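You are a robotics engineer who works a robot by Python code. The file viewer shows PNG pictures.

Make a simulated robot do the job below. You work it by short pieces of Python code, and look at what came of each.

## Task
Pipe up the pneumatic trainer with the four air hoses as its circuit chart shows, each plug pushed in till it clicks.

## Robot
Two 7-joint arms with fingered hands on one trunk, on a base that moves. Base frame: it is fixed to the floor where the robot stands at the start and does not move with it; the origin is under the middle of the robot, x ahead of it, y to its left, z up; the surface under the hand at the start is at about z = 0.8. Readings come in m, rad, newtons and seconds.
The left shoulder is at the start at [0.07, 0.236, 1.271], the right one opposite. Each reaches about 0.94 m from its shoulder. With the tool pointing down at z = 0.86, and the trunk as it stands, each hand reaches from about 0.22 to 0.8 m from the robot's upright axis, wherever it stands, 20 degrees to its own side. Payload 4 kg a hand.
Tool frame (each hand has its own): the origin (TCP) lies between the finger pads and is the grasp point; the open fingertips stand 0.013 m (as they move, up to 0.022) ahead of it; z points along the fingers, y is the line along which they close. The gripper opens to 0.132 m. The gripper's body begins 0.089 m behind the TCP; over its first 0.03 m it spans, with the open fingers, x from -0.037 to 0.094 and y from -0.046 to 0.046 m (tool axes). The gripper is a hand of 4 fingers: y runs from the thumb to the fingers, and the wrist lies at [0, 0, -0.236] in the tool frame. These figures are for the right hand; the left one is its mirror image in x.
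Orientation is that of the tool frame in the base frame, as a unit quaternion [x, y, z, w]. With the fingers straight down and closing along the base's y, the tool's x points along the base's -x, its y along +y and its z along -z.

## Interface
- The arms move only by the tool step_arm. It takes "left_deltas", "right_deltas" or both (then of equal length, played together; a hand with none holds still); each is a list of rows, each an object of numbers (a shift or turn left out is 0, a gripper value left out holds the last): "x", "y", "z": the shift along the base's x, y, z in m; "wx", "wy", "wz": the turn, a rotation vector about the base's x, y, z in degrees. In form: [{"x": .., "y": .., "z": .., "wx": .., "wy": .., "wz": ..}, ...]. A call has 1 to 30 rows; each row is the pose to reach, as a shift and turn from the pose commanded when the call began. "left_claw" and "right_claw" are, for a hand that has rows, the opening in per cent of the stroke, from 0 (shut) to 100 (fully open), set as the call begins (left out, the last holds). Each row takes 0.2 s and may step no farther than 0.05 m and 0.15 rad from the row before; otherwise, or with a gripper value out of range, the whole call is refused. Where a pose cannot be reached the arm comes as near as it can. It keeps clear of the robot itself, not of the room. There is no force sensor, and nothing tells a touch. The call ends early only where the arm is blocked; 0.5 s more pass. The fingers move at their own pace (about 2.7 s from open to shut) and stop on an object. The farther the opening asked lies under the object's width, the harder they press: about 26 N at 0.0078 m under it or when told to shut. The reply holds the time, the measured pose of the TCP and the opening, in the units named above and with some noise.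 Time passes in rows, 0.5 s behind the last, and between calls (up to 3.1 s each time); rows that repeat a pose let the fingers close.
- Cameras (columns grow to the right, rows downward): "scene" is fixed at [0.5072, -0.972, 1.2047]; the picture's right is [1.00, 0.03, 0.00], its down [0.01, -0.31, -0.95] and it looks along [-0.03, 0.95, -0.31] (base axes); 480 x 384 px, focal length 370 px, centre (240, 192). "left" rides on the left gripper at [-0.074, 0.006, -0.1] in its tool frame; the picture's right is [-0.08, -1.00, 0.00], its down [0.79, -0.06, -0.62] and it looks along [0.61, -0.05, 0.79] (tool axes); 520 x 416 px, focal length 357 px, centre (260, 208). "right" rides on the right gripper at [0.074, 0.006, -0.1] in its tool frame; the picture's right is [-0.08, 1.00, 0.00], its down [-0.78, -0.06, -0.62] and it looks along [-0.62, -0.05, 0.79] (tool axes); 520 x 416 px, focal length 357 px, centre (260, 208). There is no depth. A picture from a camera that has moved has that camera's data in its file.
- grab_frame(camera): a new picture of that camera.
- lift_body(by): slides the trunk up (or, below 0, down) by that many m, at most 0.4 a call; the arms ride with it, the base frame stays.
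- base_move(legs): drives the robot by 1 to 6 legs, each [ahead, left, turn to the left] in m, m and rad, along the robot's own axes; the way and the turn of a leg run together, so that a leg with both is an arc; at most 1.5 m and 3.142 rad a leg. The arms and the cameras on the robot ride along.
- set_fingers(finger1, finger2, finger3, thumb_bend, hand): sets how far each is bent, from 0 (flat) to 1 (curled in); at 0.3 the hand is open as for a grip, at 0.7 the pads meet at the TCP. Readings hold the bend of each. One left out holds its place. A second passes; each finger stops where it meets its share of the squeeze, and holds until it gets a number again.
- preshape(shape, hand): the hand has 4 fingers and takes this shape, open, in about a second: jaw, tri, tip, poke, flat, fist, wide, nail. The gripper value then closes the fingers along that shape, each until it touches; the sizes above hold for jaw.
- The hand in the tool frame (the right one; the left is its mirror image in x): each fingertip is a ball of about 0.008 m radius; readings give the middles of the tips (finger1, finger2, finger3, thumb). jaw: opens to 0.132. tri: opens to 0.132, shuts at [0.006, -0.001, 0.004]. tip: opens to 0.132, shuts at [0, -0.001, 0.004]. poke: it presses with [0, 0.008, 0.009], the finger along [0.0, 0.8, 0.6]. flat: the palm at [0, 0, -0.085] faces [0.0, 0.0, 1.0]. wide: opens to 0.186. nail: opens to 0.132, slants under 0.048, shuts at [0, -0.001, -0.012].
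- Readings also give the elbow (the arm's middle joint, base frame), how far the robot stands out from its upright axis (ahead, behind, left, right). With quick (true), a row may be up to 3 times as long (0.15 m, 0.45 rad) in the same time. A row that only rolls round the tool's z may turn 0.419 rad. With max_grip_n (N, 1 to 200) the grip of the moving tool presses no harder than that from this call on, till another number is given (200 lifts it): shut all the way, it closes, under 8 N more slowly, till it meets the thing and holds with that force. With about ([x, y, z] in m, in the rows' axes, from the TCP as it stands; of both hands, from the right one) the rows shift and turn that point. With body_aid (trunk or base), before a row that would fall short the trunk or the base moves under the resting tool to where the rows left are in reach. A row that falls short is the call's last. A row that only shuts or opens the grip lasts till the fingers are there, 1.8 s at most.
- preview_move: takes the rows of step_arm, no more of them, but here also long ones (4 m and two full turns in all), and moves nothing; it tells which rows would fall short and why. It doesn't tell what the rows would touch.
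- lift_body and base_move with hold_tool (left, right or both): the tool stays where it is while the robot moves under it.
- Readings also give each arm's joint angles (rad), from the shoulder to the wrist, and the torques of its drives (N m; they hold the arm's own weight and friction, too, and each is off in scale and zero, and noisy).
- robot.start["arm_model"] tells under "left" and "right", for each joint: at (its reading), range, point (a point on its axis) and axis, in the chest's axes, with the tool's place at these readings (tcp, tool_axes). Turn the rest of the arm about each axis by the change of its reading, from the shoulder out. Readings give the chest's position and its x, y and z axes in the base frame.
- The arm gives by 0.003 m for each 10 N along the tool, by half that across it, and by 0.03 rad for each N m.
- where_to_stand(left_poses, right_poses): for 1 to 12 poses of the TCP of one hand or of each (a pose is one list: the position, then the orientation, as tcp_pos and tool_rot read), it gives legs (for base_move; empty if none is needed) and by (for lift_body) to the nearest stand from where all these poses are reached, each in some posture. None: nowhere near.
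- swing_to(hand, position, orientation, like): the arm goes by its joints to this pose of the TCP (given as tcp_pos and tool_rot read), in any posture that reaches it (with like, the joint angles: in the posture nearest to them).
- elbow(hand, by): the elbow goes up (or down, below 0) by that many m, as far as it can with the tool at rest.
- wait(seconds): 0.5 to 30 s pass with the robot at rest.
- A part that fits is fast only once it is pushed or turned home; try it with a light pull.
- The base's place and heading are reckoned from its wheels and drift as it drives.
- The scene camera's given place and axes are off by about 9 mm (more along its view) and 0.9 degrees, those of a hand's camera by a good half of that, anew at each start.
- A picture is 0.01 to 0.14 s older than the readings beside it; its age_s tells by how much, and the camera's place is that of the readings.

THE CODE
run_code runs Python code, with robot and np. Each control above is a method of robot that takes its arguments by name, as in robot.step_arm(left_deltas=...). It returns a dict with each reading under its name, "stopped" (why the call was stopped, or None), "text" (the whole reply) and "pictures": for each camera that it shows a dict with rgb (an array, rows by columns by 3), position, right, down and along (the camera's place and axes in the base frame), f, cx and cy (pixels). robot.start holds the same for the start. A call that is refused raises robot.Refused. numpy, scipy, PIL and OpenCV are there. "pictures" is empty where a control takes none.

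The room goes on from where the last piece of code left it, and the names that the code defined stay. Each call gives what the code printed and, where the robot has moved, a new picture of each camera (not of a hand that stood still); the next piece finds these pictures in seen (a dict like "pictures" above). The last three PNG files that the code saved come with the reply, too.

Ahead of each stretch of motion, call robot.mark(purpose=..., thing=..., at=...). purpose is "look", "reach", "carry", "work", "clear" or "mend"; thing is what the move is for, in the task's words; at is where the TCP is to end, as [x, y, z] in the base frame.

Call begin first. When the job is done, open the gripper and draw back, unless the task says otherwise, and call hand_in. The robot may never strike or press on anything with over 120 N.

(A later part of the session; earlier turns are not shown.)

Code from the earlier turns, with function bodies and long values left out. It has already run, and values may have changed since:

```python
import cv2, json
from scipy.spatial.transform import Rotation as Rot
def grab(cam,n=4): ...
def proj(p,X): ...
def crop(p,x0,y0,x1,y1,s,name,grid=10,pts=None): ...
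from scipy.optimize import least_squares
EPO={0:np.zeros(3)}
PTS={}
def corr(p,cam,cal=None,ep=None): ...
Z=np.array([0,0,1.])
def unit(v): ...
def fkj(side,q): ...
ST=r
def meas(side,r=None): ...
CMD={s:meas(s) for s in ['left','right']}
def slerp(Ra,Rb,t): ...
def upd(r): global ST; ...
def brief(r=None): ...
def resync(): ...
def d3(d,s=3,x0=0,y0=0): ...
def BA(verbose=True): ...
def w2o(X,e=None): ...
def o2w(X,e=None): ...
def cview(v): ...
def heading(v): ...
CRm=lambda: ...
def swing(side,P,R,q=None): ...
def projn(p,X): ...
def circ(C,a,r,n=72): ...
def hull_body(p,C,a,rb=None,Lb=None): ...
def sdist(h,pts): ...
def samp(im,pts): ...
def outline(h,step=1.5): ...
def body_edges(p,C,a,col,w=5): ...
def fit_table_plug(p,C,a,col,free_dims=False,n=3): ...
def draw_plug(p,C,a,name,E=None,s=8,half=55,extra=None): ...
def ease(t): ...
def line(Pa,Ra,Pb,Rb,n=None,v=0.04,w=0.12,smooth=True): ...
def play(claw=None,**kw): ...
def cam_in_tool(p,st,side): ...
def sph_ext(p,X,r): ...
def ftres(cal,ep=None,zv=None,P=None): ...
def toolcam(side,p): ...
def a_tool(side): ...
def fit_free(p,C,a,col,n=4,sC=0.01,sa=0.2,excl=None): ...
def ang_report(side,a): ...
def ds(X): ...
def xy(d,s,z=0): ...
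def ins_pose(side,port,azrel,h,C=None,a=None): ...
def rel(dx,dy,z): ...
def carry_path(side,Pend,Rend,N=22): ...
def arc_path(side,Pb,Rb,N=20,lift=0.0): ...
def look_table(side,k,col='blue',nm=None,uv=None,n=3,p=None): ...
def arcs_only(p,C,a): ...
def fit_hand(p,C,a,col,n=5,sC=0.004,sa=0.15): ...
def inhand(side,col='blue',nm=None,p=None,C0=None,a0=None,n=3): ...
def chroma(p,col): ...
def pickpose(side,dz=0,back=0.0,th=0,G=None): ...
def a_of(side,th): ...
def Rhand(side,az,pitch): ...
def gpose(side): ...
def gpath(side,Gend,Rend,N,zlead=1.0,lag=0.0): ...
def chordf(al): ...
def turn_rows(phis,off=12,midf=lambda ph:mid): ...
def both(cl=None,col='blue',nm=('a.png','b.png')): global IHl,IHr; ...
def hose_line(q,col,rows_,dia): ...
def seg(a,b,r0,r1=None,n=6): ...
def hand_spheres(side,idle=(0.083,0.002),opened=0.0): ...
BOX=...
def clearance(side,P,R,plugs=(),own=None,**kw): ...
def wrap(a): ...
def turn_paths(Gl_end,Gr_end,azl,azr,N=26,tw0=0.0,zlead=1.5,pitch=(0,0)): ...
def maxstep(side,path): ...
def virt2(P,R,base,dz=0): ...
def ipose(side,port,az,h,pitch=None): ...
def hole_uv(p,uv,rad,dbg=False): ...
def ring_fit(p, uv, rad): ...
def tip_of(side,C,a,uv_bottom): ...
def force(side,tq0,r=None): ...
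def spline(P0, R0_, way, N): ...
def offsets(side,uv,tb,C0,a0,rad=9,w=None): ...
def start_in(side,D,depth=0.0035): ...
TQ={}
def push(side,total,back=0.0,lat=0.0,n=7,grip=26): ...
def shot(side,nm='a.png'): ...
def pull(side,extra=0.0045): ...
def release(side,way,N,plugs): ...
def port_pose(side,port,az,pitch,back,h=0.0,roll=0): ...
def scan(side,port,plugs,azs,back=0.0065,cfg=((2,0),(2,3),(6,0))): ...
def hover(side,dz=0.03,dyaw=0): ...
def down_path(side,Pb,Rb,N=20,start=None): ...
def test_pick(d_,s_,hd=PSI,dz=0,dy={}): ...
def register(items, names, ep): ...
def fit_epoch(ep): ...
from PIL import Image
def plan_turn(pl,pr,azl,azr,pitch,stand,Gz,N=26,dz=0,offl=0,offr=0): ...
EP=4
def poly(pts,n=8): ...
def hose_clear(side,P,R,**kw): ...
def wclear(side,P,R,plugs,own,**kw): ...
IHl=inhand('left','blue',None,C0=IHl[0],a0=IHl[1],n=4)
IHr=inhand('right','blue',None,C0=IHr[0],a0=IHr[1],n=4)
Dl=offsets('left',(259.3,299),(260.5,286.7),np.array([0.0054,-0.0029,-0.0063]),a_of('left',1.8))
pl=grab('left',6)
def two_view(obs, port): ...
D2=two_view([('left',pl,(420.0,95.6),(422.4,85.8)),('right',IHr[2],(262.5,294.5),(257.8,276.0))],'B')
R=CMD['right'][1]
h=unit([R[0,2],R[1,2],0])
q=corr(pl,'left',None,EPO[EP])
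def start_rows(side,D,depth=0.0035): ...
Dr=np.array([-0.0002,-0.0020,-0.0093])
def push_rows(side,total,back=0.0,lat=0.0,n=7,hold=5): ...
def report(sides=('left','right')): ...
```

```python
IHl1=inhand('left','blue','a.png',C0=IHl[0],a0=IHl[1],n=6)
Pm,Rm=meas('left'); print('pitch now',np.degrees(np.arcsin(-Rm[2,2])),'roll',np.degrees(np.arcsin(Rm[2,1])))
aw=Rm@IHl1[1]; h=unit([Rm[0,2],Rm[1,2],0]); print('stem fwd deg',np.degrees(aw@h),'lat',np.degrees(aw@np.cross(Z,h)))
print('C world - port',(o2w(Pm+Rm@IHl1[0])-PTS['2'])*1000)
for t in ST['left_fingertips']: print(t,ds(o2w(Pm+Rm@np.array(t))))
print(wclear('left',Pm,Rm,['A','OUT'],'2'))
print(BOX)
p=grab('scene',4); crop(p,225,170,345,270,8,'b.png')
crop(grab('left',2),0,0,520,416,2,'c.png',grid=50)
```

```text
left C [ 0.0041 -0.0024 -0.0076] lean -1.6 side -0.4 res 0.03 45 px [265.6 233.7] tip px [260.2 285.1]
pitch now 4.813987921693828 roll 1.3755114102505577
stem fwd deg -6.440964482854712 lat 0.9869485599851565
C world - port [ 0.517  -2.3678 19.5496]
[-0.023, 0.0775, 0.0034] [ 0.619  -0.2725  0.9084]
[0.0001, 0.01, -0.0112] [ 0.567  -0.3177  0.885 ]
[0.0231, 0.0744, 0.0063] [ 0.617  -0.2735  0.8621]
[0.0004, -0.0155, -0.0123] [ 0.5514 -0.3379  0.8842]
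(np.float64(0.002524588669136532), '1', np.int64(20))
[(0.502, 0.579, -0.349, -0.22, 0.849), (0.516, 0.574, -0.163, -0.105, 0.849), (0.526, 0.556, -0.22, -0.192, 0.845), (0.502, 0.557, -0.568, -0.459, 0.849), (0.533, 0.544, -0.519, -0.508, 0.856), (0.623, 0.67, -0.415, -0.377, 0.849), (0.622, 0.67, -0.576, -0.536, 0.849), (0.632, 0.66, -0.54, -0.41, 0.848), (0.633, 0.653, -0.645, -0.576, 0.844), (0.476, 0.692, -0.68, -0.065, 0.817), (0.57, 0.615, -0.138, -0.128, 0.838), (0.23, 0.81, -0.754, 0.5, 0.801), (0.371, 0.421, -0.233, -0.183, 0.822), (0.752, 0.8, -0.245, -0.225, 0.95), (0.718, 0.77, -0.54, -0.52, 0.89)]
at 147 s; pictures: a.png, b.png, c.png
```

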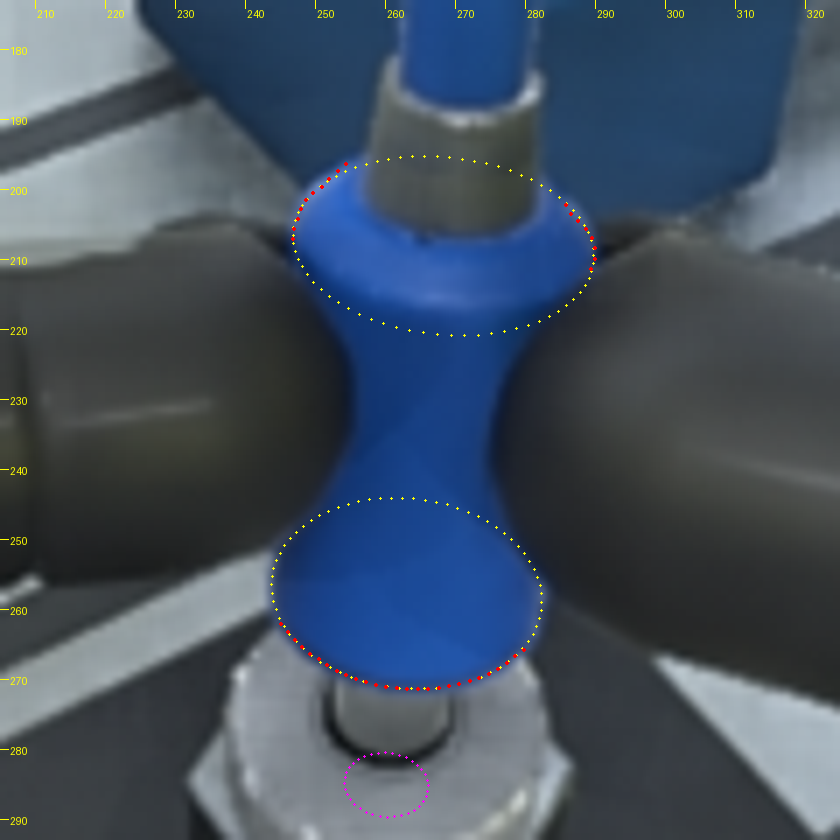

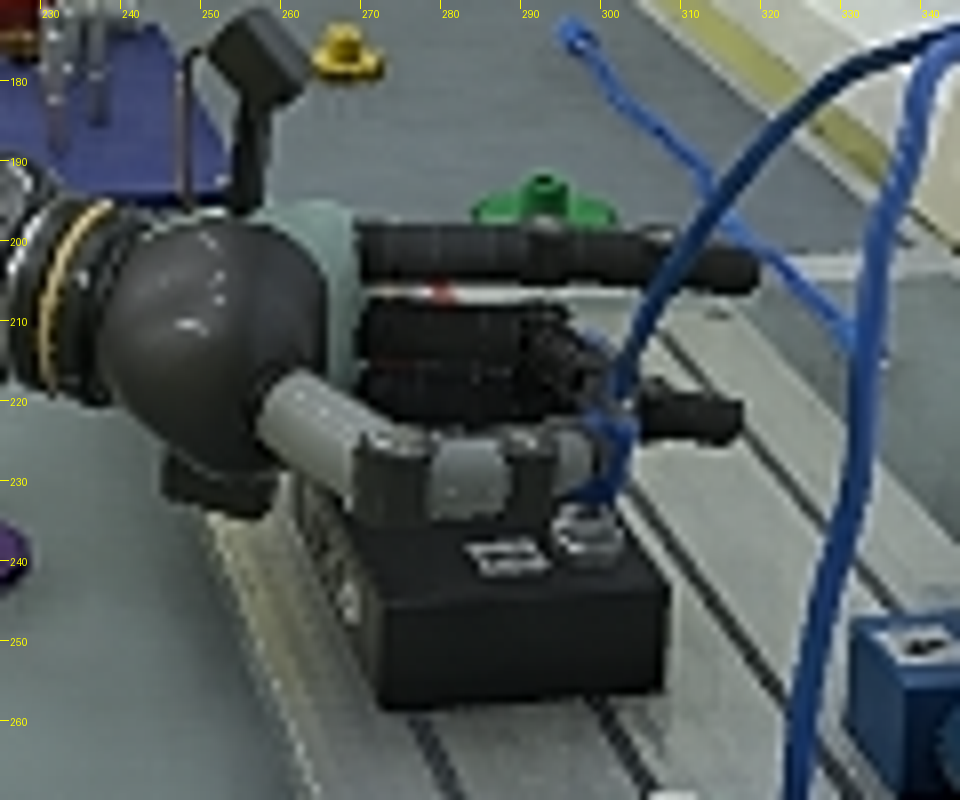

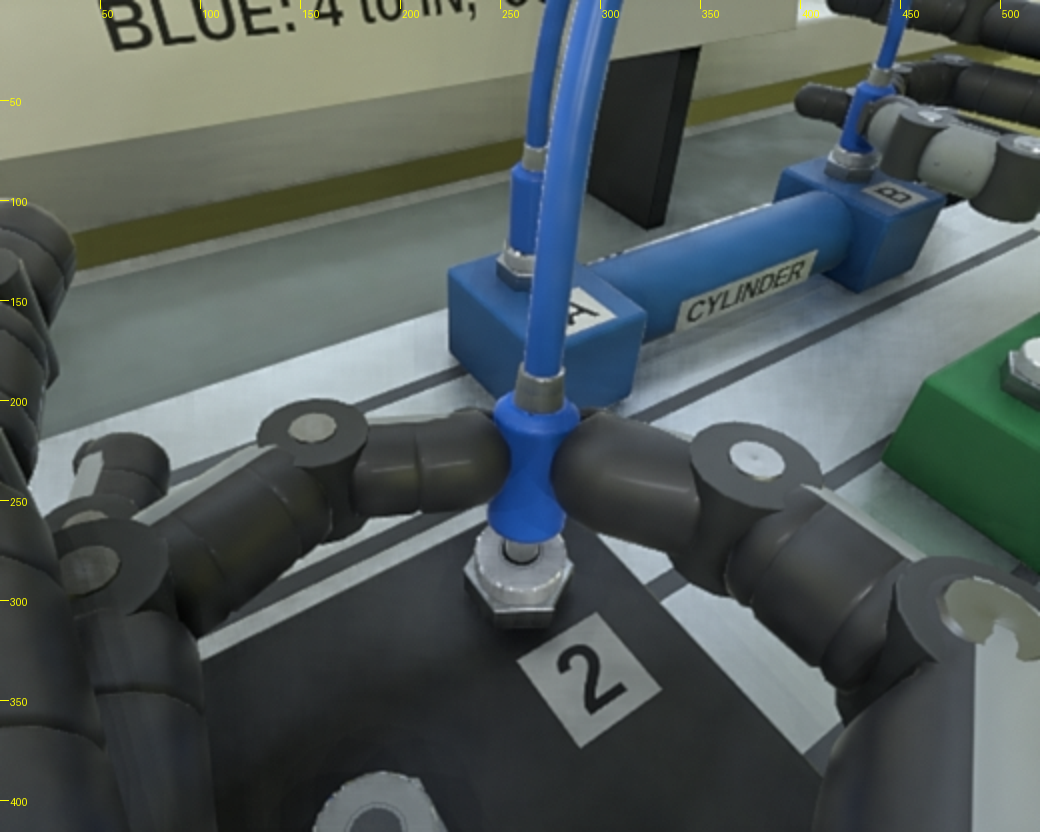

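```python
def hand_spheres(side,idle=(0.081,0.002),opened=0.0):
    S=[];o=opened; base=(0.0325,-0.09)
    for x in [0.023,-0.023]:
        mid=(base[0]+(idle[0]-base[0])*0.45,base[1]+(idle[1]-base[1])*0.45)
        S+=seg((x,*base),(x,*mid),0.009,0.009)+seg((x,*mid),(x,*idle),0.0087,0.008)
    S+=seg((0,*base),(0,0.048+o*.5,-0.0485),0.009)+seg((0,0.048+o*.5,-0.0485),(0,0.030+o,-0.020),0.009)+seg((0,0.030+o,-0.020),(0,0.011+o,-0.011),0.0085)
    S+=seg((0,-0.035,-0.09),(0,-0.053-o*.5,-0.0496),0.0115)+seg((0,-0.053-o*.5,-0.0496),(0,-0.033-o,-0.024),0.0108)+seg((0,-0.033-o,-0.024),(0,-0.015-o,-0.013),0.0095)
    for y in [-0.012,0,0.012]:
        for z in [-0.105,-0.118]: S.append((0,y,z,0.037))
    for y in [-0.025,0,0.025]: S.append((-0.024,y,-0.098,0.013))
    S+=seg((0,0,-0.14),(0,0,-0.2),0.034)+[(0,0,-0.236,0.048)]+[(0.078,0.006,-0.105,0.024)]
    S=np.array(S)
    if side=='left': S[:,0]*=-1
    return S
print('now',wclear('left',Pm,Rm,['A','OUT'],'2'),wclear('left',Pm,Rm,['A','OUT'],'2',idle=(0.0744,0.0063)))
scan('left','2',['A','OUT','B'],[-38,-35,-32,-29,-26,-23,-20],back=0.004,cfg=((3,0),(5,0),(3,3),(5,3),(3,5),(5,5),(0,5),(3,7)))
# overlay of the model on the picture
p=grab('left',2); q=toolcam('left',p); im=p['rgb'].copy(); im=cv2.resize(im,None,fx=2,fy=2,interpolation=cv2.INTER_CUBIC)
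for s_ in hand_spheres('left',idle=(0.076,0.005)):
    dep=(s_[:3]-q['position'])@q['along']
    if dep>0.03:
        u,v=proj(q,s_[:3]); cv2.circle(im,(int(u*2),int(v*2)),int(2*357*s_[3]/dep),(255,255,0) if s_[0]>0.01 else (0,255,255),1)
Image.fromarray(im).save('a.png')
```

```text
now (np.float64(0.0005624045315749913), '4', np.int64(17)) (np.float64(0.0035437813956306786), '4', np.int64(17))
left 2 ['A', 'OUT', 'B']
  p3 r0 -38:-4(4) -35:-4(box0) -32:-3(box0) -29:-3(4) -26:-3(4) -23:-3(box0) -20:-4(4)
  p5 r0 -38:-5(4) -35:-4(4) -32:-3(4) -29:-3(4) -26:-3(4) -23:-3(4) -20:-4(4)
  p3 r3 -38:-5(4) -35:-5(4) -32:-4(4) -29:-4(4) -26:-4(4) -23:-3(4) -20:-5(4)
  p5 r3 -38:-6(4) -35:-5(4) -32:-4(4) -29:-4(4) -26:-4(4) -23:-4(4) -20:-5(4)
  p3 r5 -38:-5(4) -35:-6(4) -32:-4(4) -29:-4(4) -26:-4(4) -23:-4(4) -20:-5(4)
  p5 r5 -38:-5(4) -35:-5(4) -32:-4(4) -29:-4(4) -26:-4(4) -23:-4(4) -20:-5(4)
  p0 r5 -38:-7(box0) -35:-7(box0) -32:-6(box0) -29:-4(box0) -26:-4(4) -23:-3(4) -20:-5(4)
  p3 r7 -38:-5(4) -35:-5(4) -32:-4(4) -29:-4(4) -26:-4(4) -23:-3(4) -20:-5(4)
at 147 s; pictures: a.png
```

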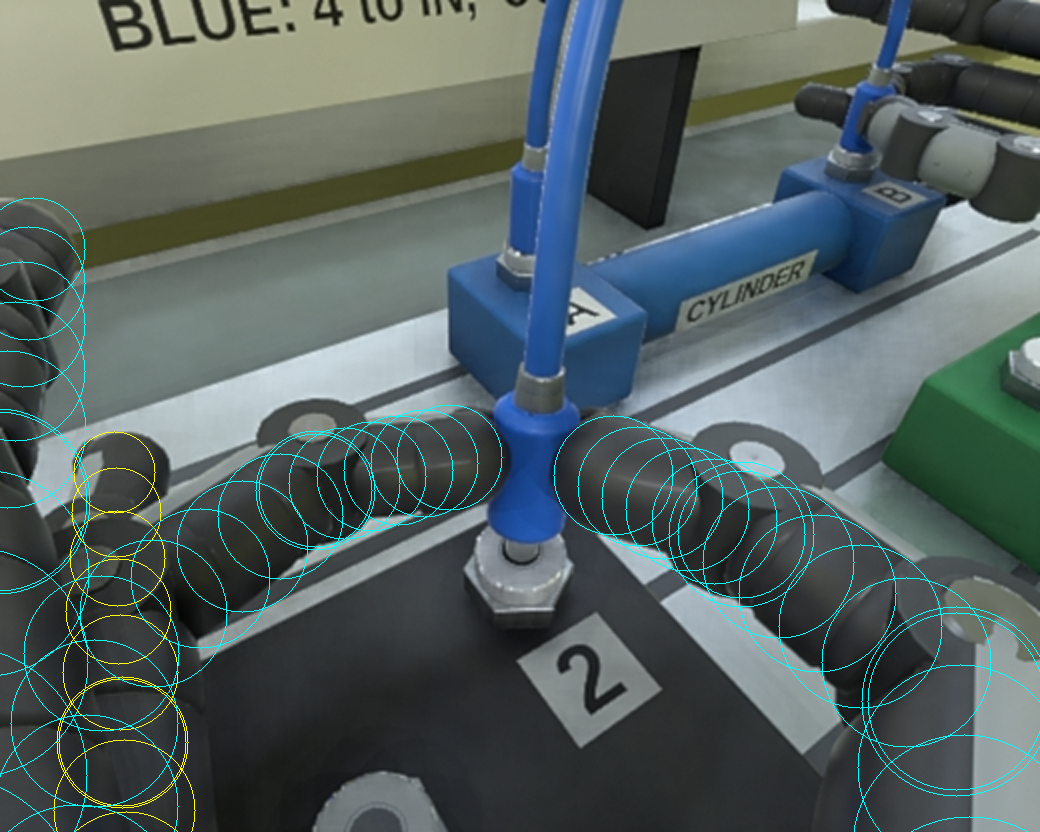

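```python
print({k:v for k,v in ST.items() if 'bend' in k or 'finger' in k})
def scan(side,port,plugs,azs,back=0.0065,cfg=((2,0),(2,3),(6,0)),**kw):
    print(side,port,plugs,kw)
    for pt,ro in cfg: print('  p%d r%d'%(pt,ro),' '.join('%d:%.1f%s'%(a,1000*c[0],'('+c[1]+')' if c[0]<0.006 else '') for a in azs for c in [clearance(side,*port_pose(side,port,a,pt,back,roll=ro),plugs,port,**kw)]))
for idle in [(0.068,0.007),(0.06,0.008)]:
    scan('left','2',['A','OUT','B'],[-44,-41,-38,-35,-32,-29],back=0.004,cfg=((5,0),(5,2),(5,3),(5,4),(7,2),(7,3)),idle=idle)
print(ST['text'])
```

```text
{'left_bend': [0.26, 0.74, 0.29, 0.88], 'left_fingertips': [[-0.023, 0.0775, 0.0034], [0.0001, 0.01, -0.0112], [0.0231, 0.0744, 0.0063], [0.0004, -0.0155, -0.0123]], 'right_bend': [0.26, 0.74, 0.26, 0.57], 'right_fingertips': [[0.0232, 0.0773, 0.0041], [-0.0004, 0.0083, -0.0108], [-0.0225, 0.0776, 0.0038], [0.0003, -0.015, -0.0116]]}
left 2 ['A', 'OUT', 'B'] {'idle': (0.068, 0.007)}
  p5 r0 -44:-2.1(4) -41:-1.0(box0) -38:-1.0(box0) -35:-1.8(box0) -32:-1.8(box0) -29:-1.8(box0)
  p5 r2 -44:-2.6(4) -41:-1.4(4) -38:-0.0(box0) -35:-0.0(box0) -32:0.3(box0) -29:0.3(box0)
  p5 r3 -44:-2.9(4) -41:-1.8(4) -38:0.2(4) -35:0.5(box0) -32:0.9(box0) -29:1.3(box0)
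  p5 r4 -44:-3.1(4) -41:-2.0(4) -38:-0.1(4) -35:0.7(4) -32:1.4(box0) -29:2.4(box0)
  p7 r2 -44:-2.9(4) -41:-1.6(4) -38:0.3(4) -35:1.0(box0) -32:1.0(box0) -29:1.0(box0)
  p7 r3 -44:-3.0(4) -41:-1.8(4) -38:0.1(4) -35:0.8(4) -32:2.0(box0) -29:2.0(box0)
left 2 ['A', 'OUT', 'B'] {'idle': (0.06, 0.008)}
  p5 r0 -44:-1.1(box0) -41:-1.1(box0) -38:-1.8(box0) -35:-1.9(box0) -32:-1.9(box0) -29:-2.1(box0)
  p5 r2 -44:-0.1(4) -41:-0.0(box0) -38:-0.0(box0) -35:-0.0(box0) -32:0.0(box0) -29:-0.1(box0)
  p5 r3 -44:-0.5(4) -41:0.5(box0) -38:0.5(box0) -35:0.5(box0) -32:0.9(box0) -29:0.9(box0)
  p5 r4 -44:-0.8(4) -41:0.8(4) -38:1.0(box0) -35:1.0(box0) -32:1.4(box0) -29:1.9(box0)
  p7 r2 -44:-0.3(4) -41:1.2(4) -38:0.7(box0) -35:0.7(box0) -32:0.7(box0) -29:0.0(box0)
  p7 r3 -44:-0.5(4) -41:1.0(4) -38:1.7(box0) -35:1.7(box0) -32:1.7(box0) -29:1.1(box0)
time_s: 147.1
left_tcp_pos: [0.6138, -0.2394, 0.8839]
left_tool_rot: [0.175, 0.715, -0.145, 0.661]
left_gripper_width: 0.0036
left_shape: nail
left_bend: [0.26, 0.74, 0.29, 0.88]
left_fingertips: [[-0.023, 0.0775, 0.0034], [0.0001, 0.01, -0.0112], [0.0231, 0.0744, 0.0063], [0.0004, -0.0155, -0.0123]]
left_joint angles: [0.438, 0.792, -1.557, 1.669, 0.763, 0.044, 2.342]
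left_joint torques: [-4.04, 9.77, -3.9, -6.05, -3.17, -4.12, 0.66]
left_elbow: [0.2095, 0.0741, 1.0939]
right_tcp_pos: [0.7353, -0.4425, 0.8747]
right_tool_rot: [0.641, 0.306, 0.634, -0.305]
right_gripper_width: 0.005
right_shape: nail
right_bend: [0.26, 0.74, 0.26, 0.57]
right_fingertips: [[0.0232, 0.0773, 0.0041], [-0.0004, 0.0083, -0.0108], [-0.0225, 0.0776, 0.0038], [0.0003, -0.015, -0.0116]]
right_joint angles: [0.482, 0.719, -1.349, 1.293, 0.546, 0.414, 2.543]
right_joint torques: [9.42, 6.68, 1.32, 1.08, -0.98, -1.12, 0.08]
right_elbow: [0.3822, -0.8125, 1.0895]
left joints allow a turn about the tool's z of: [5.585, -0.698]
right joints allow a turn about the tool's z of: [1.92, -6.109]
trunk travel left (down, up): [-0.814, 0.126]
robot x, y, heading: [0.1032, -0.4115, 0.165]
stands out: [0.684, 0.288, 0.531, 0.518]
chest position: [0.1033, -0.4114, 1.3353]
chest axes: [[0.9869, 0.1612, 0.0018], [-0.1612, 0.9869, 0.0009], [-0.0016, -0.0012, 1.0]]
at 147 s; pictures: none, as the robot has not moved
```

```python
def pull_rows(side,extra=0.0045):
    P,R=CMD[side]; e=meas(side)[0]-P; up=e[2]+extra; dl=np.array([e[0],e[1],0])*0.7
    return [(P+(dl+Z*up)*t,R) for t in [0.4,0.8,1.0]]
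P,R=CMD['left']; Gt=np.array([0,-0.0026,-0.007]); G=P+R@Gt; h=unit([R[0,2],R[1,2],0])
G2=G-h*0.001-np.cross(Z,h)*0.0005; G2[2]+=0.0165
R2=Rot.from_rotvec(Z*np.radians(2)).as_matrix()@R@Rot.from_rotvec([0,0,np.radians(3)]).as_matrix()
rows=[(G+(G2-G)*t-slerp(R,R2,u)@Gt,slerp(R,R2,u)) for t,u in [(0.45,0),(0.85,0.3),(1,0.7),(1,1)]]
robot.mark(purpose='mend',thing='blue hose plug in port 2',at=rows[-1][0].tolist())
r=play(left=rows,right=pull_rows('right',0.005)); report(); print(ST['left_bend'],ST['left_fingertips'])
shot('left','a.png'); shot('right','b.png')
IHl1=inhand('left','blue',None,C0=IHl[0],a0=IHl[1],n=6)
def tilt(side,IH):
    Pm,Rm=meas(side); aw=Rm@IH[1]; h=unit([Rm[0,2],Rm[1,2],0]); print('pitch %.1f roll %.1f stem fwd %.1f left %.1f'%(np.degrees(np.arcsin(-Rm[2,2])),np.degrees(np.arcsin(Rm[2,1])),np.degrees(aw@h),np.degrees(aw@np.cross(Z,h))))
tilt('left',IHl1)
```

```text
left force 1.2 err [ 2.  -2.  -0.8] w 0.0026 z 0.885
right force -8.7 err [ 0.9 -0.  -4.1] w 0.0044 z 0.8756
[0.26, 0.74, 0.27, 0.88] [[-0.023, 0.0775, 0.0034], [0.0, 0.0088, -0.01], [0.0232, 0.0773, 0.0039], [-0.0002, -0.0135, -0.0107]]
left C [ 0.0046 -0.0028 -0.0065] lean 1.0 side -0.5 res 0.07 48 px [266.6 232.7] tip px [261.2 281.3]
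pitch 5.0 roll 2.9 stem fwd -4.0 left 2.4
at 148 s; pictures: scene, right, left, a.png, b.png
```

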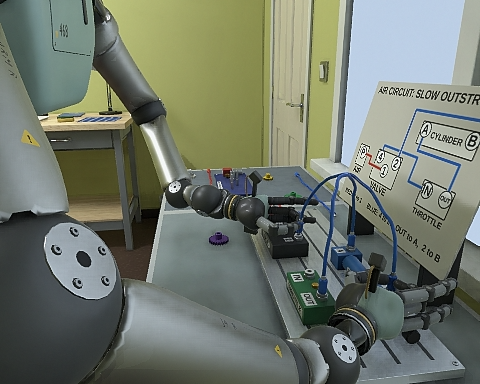

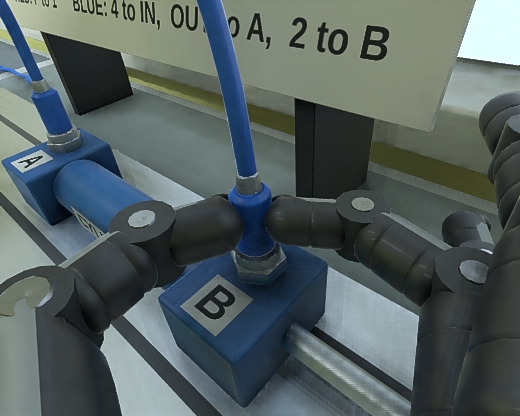

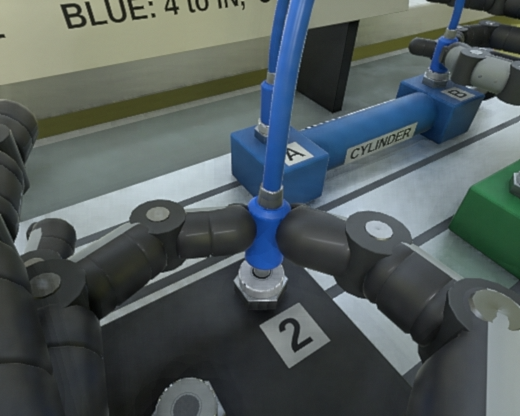

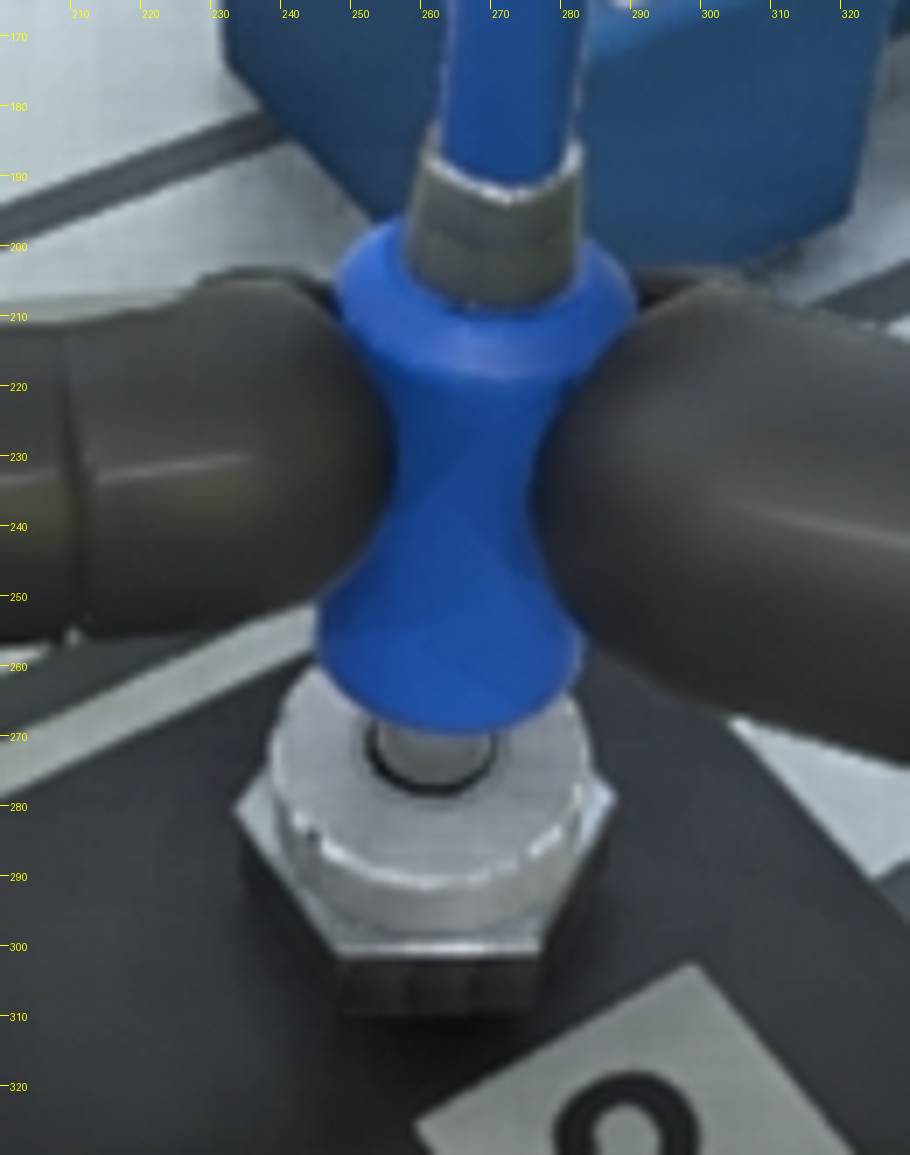

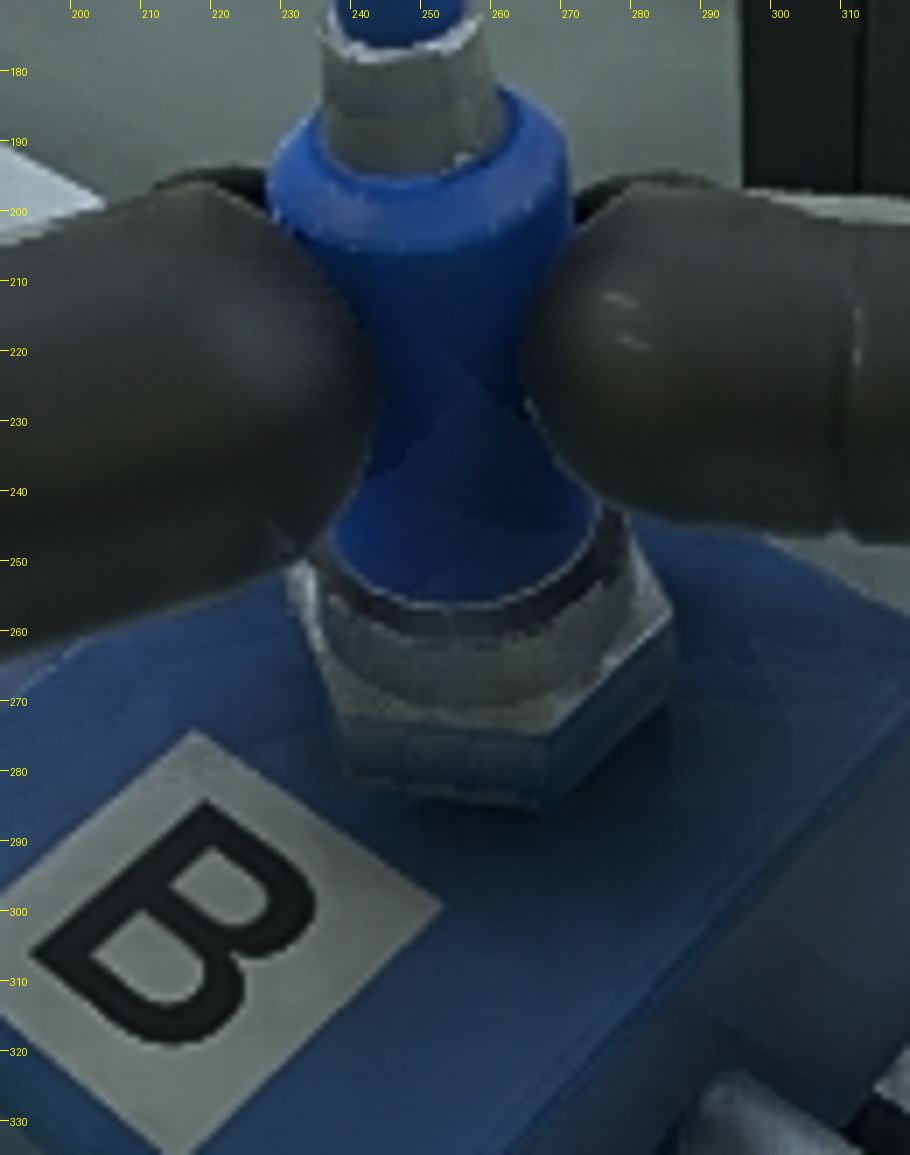

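```python
robot.mark(purpose='mend',thing='blue hose plug in port 2',at=CMD['left'][0].tolist())
r=upd(robot.set_fingers(finger3=0.37,hand='right'))
print(r['right_shape'],r['right_bend'],r['right_fingertips'],r['right_gripper_width']); report(['right'])
shot('right','b.png')
```

```text
fingers [0.26, 0.74, 0.32, 0.57] [[0.0232, 0.0773, 0.0041], [-0.0004, 0.0083, -0.0108], [-0.0231, 0.071, 0.0052], [0.0003, -0.015, -0.0116]] 0.0816
right force -9.2 err [ 1.  -0.3 -2.4] w 0.0816 z 0.8773
at 149 s; pictures: scene, right, b.png
```

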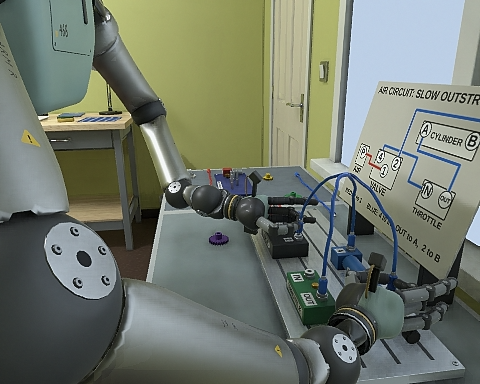

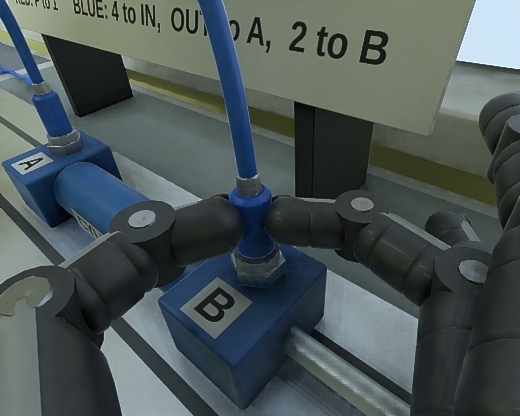

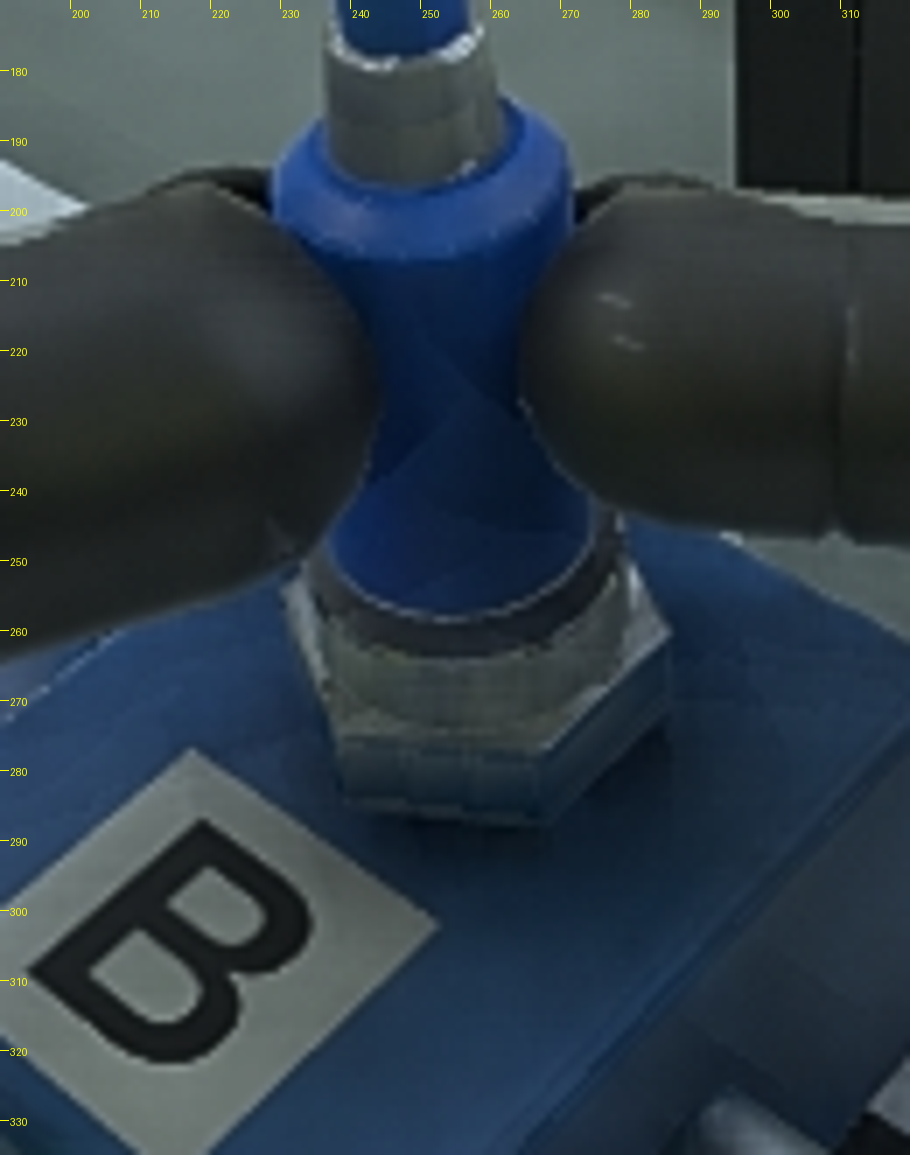

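```python
r=upd(robot.set_fingers(finger3=0.39,hand='left'))
print(r['left_shape'],r['left_bend'],r['left_fingertips']); print(r['right_bend'],r['right_fingertips']); report()
p=grab('left',3); crop(p,0,180,340,416,3,'a.png',grid=20)
IHl1=inhand('left','blue',None,C0=IHl[0],a0=IHl[1],n=6); tilt('left',IHl1)
```

```text
fingers [0.27, 0.73, 0.28, 0.88] [[-0.0229, 0.0771, 0.0041], [-0.0001, 0.0103, -0.0101], [0.0228, 0.0774, 0.0036], [0.0003, -0.0132, -0.0114]]
[0.26, 0.74, 0.32, 0.57] [[0.0232, 0.0773, 0.0041], [-0.0004, 0.0083, -0.0108], [-0.0231, 0.071, 0.0052], [0.0003, -0.015, -0.0116]]
left force 2.0 err [-0.4 -4.2 -0. ] w 0.0795 z 0.8858
right force -9.4 err [ 1.  -0.4 -2.4] w 0.0816 z 0.8773
left C [ 0.004  -0.0013 -0.0069] lean 3.1 side -1.1 res 0.04 48 px [262.4 231.9] tip px [258.2 279. ]
pitch 5.0 roll 2.7 stem fwd -1.8 left 1.7
at 150 s; pictures: scene, left, a.png
```

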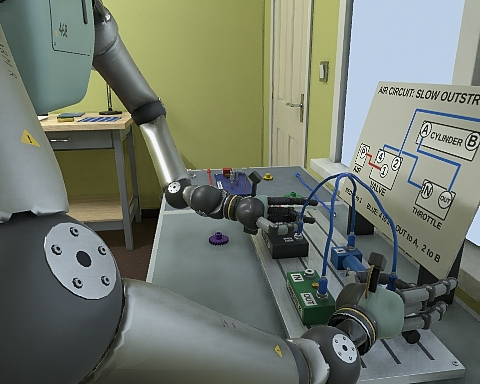

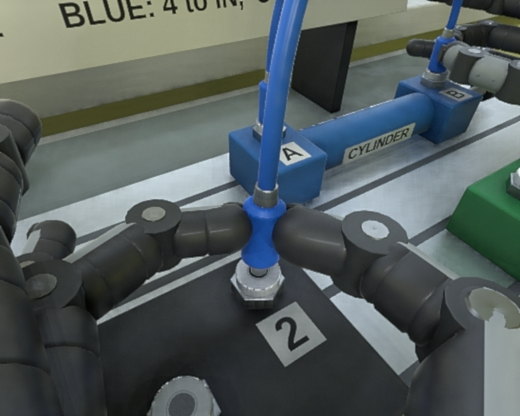

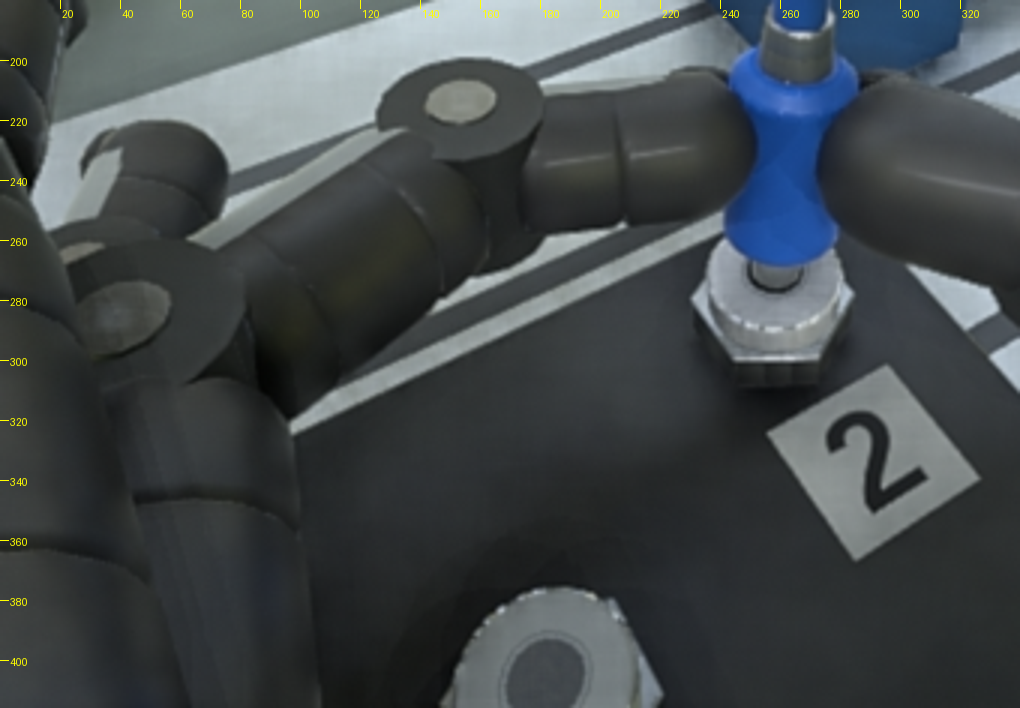

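```python
print(r['text'])
g=robot.grab_frame(camera='scene'); print([k for k in g.keys()]); print(g['text'][:600])
p=grab('scene',6); crop(p,235,185,335,260,10,'a.png'); crop(p,370,265,470,350,10,'b.png')
```

```text
time_s: 150.0
left_tcp_pos: [0.6109, -0.2402, 0.8858]
left_tool_rot: [0.172, 0.717, -0.126, 0.664]
left_gripper_width: 0.0795
left_shape: fingers
left_bend: [0.27, 0.73, 0.28, 0.88]
left_fingertips: [[-0.0229, 0.0771, 0.0041], [-0.0001, 0.0103, -0.0101], [0.0228, 0.0774, 0.0036], [0.0003, -0.0132, -0.0114]]
left_joint angles: [0.435, 0.794, -1.581, 1.698, 0.812, 0.007, 2.295]
left_joint torques: [13.55, 6.97, 4.36, 5.21, 1.27, -0.04, -0.17]
left_elbow: [0.2092, 0.0755, 1.0943]
right_tcp_pos: [0.7368, -0.4428, 0.8773]
right_tool_rot: [0.642, 0.308, 0.633, -0.305]
right_gripper_width: 0.0816
right_shape: fingers
right_bend: [0.26, 0.74, 0.32, 0.57]
right_fingertips: [[0.0232, 0.0773, 0.0041], [-0.0004, 0.0083, -0.0108], [-0.0231, 0.071, 0.0052], [0.0003, -0.015, -0.0116]]
right_joint angles: [0.476, 0.738, -1.347, 1.33, 0.543, 0.398, 2.531]
right_joint torques: [21.79, 4.97, 10.55, 7.07, 3.8, 1.56, 0.1]
right_elbow: [0.3764, -0.8151, 1.092]
trunk travel left (down, up): [-0.814, 0.126]
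robot x, y, heading: [0.1032, -0.4115, 0.165]
stands out: [0.683, 0.288, 0.531, 0.524]
chest position: [0.111, -0.4109, 1.3347]
chest axes: [[0.9869, 0.1612, -0.003], [-0.1612, 0.9869, 0.001], [0.0031, -0.0005, 1.0]]
['stopped', 'text', 'taken', 'pictures']
taken
at 150 s; pictures: a.png, b.png
```

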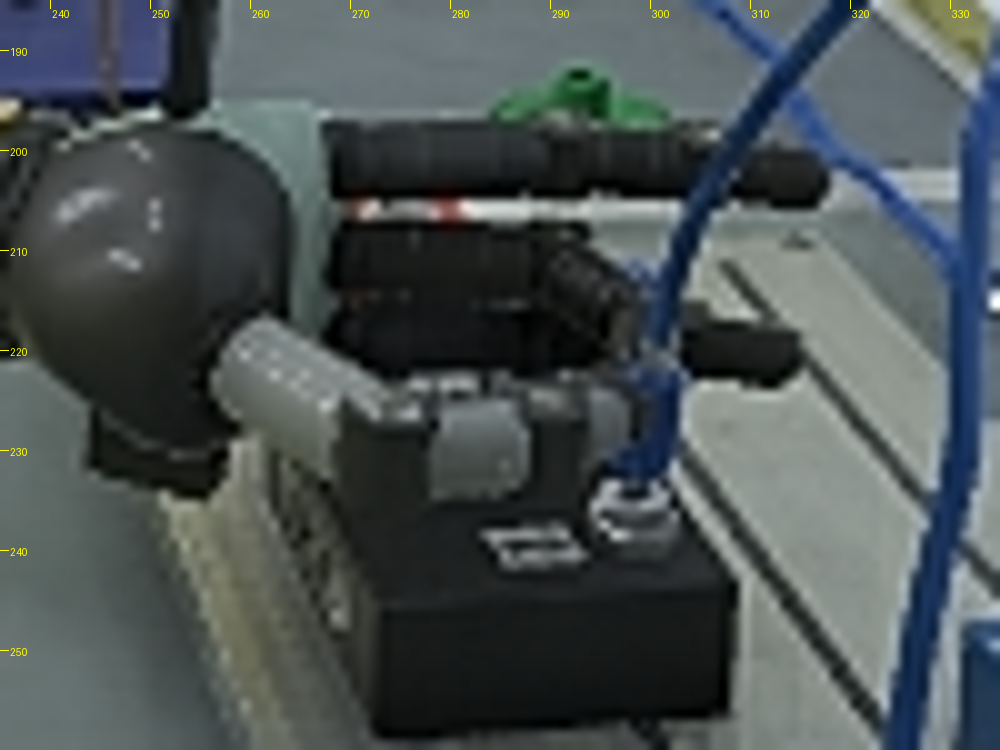

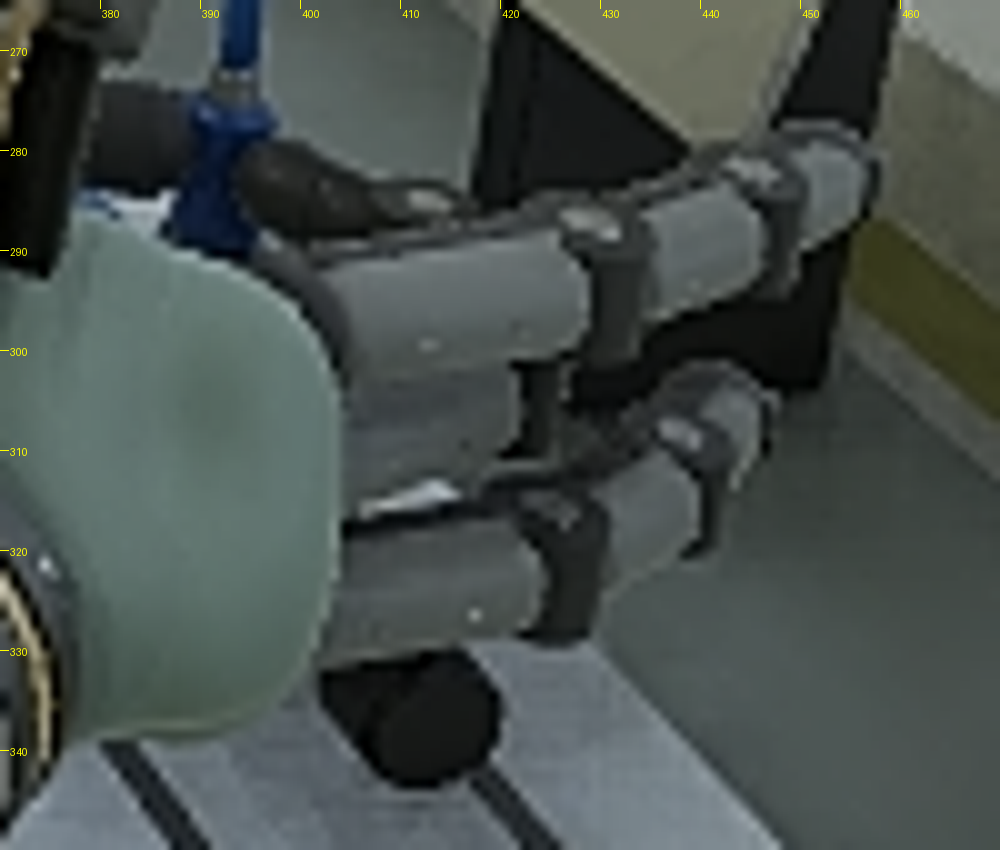

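```python
P,R=CMD['right']
robot.mark(purpose='clear',thing='blue hose plug in port B',at=P.tolist())
r=play(claw={'right':24},right=[(P-0.001*Z,R)]*5,max_grip_n=8)
print(r['right_shape'],r['right_bend'],r['right_fingertips'],r['right_gripper_width']); report()
p=shot('right','b.png')
```

```text
nail [0.07, 0.65, 0.05, 0.47] [[0.0233, 0.0949, -0.0063], [0.0, 0.0233, -0.011], [-0.0229, 0.0991, -0.0089], [-0.0006, -0.0258, -0.0128]] 0.0304
left force 2.1 err [-0.8 -4.4 -0. ] w 0.0788 z 0.8858
right force 0.2 err [ 0.8 -0.1 -0.6] w 0.0304 z 0.8781
at 151 s; pictures: scene, right, b.png
```

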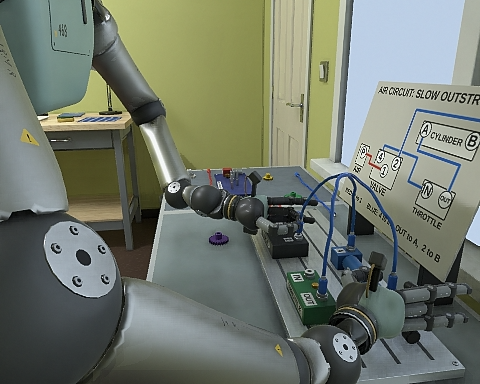

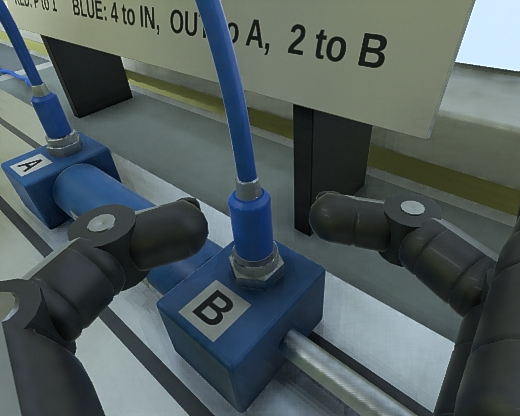

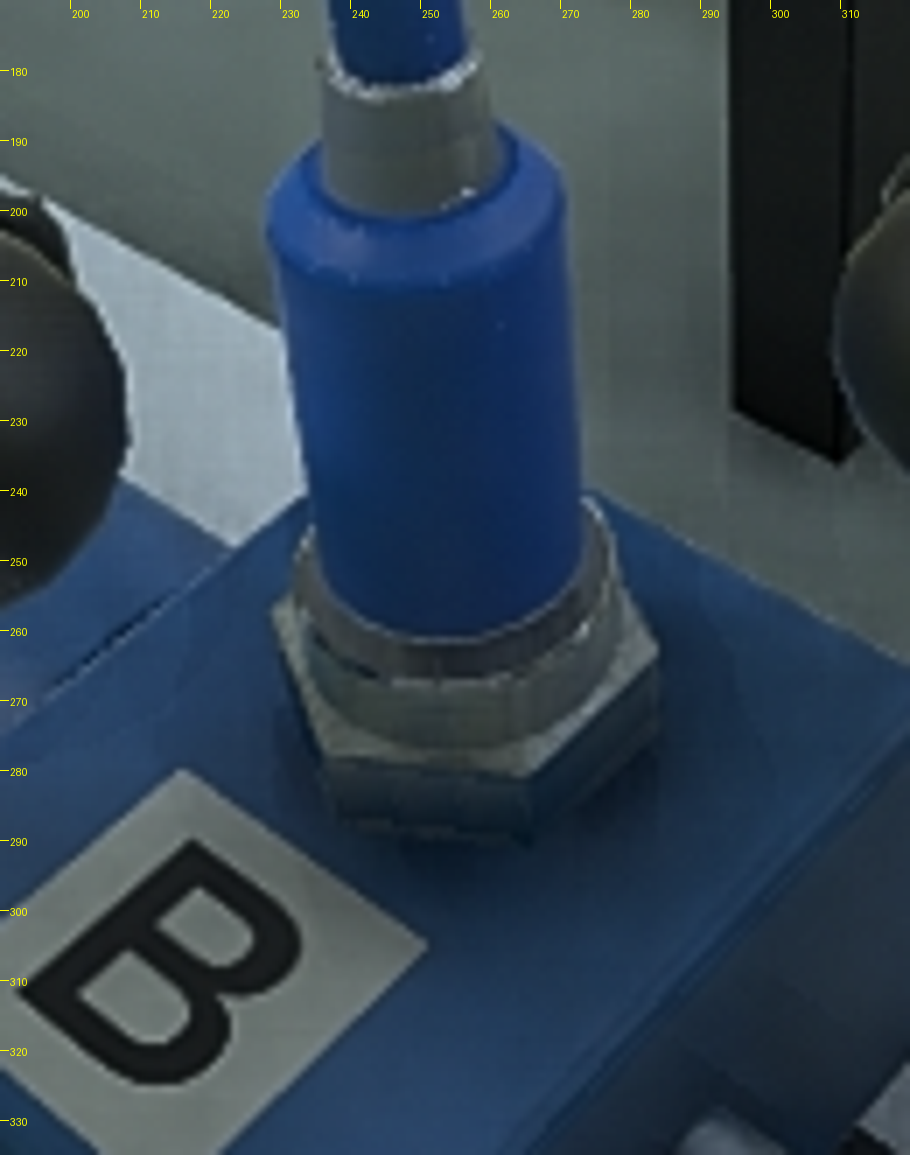

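```python
def force3(side,tq0):
    r=ST; q=np.array(r[side+'_joint angles']); J=fkj(side,q)[2][:3]; d=np.array(r[side+'_joint torques'])-tq0
    w=np.array([0.5,0.5,0.7,0.8,5,5,5.]); CR=np.array(r['chest axes']).T; A=(CR@J).T*w[:,None]
    F=-np.linalg.lstsq(A,d*w,rcond=None)[0]; R=CMD[side][1]; h=unit([R[0,2],R[1,2],0])
    return 'F on hand fwd %.1f left %.1f up %.1f'%(F@h,F@np.cross(Z,h),F[2])
print(force3('left',TQ['left']))
P,R=CMD['left']; h=unit([R[0,2],R[1,2],0]); lf=np.cross(Z,h)
Pn=P+h*0.0-lf*0.0025+Z*0.0028
robot.mark(purpose='mend',thing='blue hose plug in port 2',at=Pn.tolist())
r=play(left=[(P+(Pn-P)*0.6,R),(Pn,R)]); report(['left']); print(r['left_shape'],r['left_bend'])
r=upd(robot.set_fingers(finger3=0.6,hand='left'))
print(r['left_shape'],r['left_bend'],r['left_fingertips']); report(['left']); print(force3('left',TQ['left']))
p=grab('left',3); crop(p,0,180,340,416,3,'a.png',grid=20)
IHl1=inhand('left','blue',None,C0=IHl1[0],a0=IHl1[1],n=6); tilt('left',IHl1)
```

```text
F on hand fwd 4.3 left -3.9 up 2.5
left force -2.7 err [ 0.4 -1.8 -3.4] w 0.0786 z 0.8852
fingers [0.27, 0.73, 0.27, 0.88]
fingers [0.27, 0.72, 0.53, 0.59] [[-0.0229, 0.0771, 0.0041], [-0.0005, 0.0104, -0.0083], [0.0229, 0.0339, 0.0089], [0.0002, -0.0078, -0.0133]]
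left force -2.5 err [-0.7 -1.5 -1.6] w 0.0754 z 0.887
F on hand fwd -1.4 left -1.8 up -1.8
left C [ 0.0039  0.0003 -0.0059] lean 3.7 side -1.5 res 0.08 37 px [257.6 229.4] tip px [254.5 276. ]
pitch 5.1 roll 2.7 stem fwd -1.4 left 1.2
at 154 s; pictures: scene, left, a.png
```

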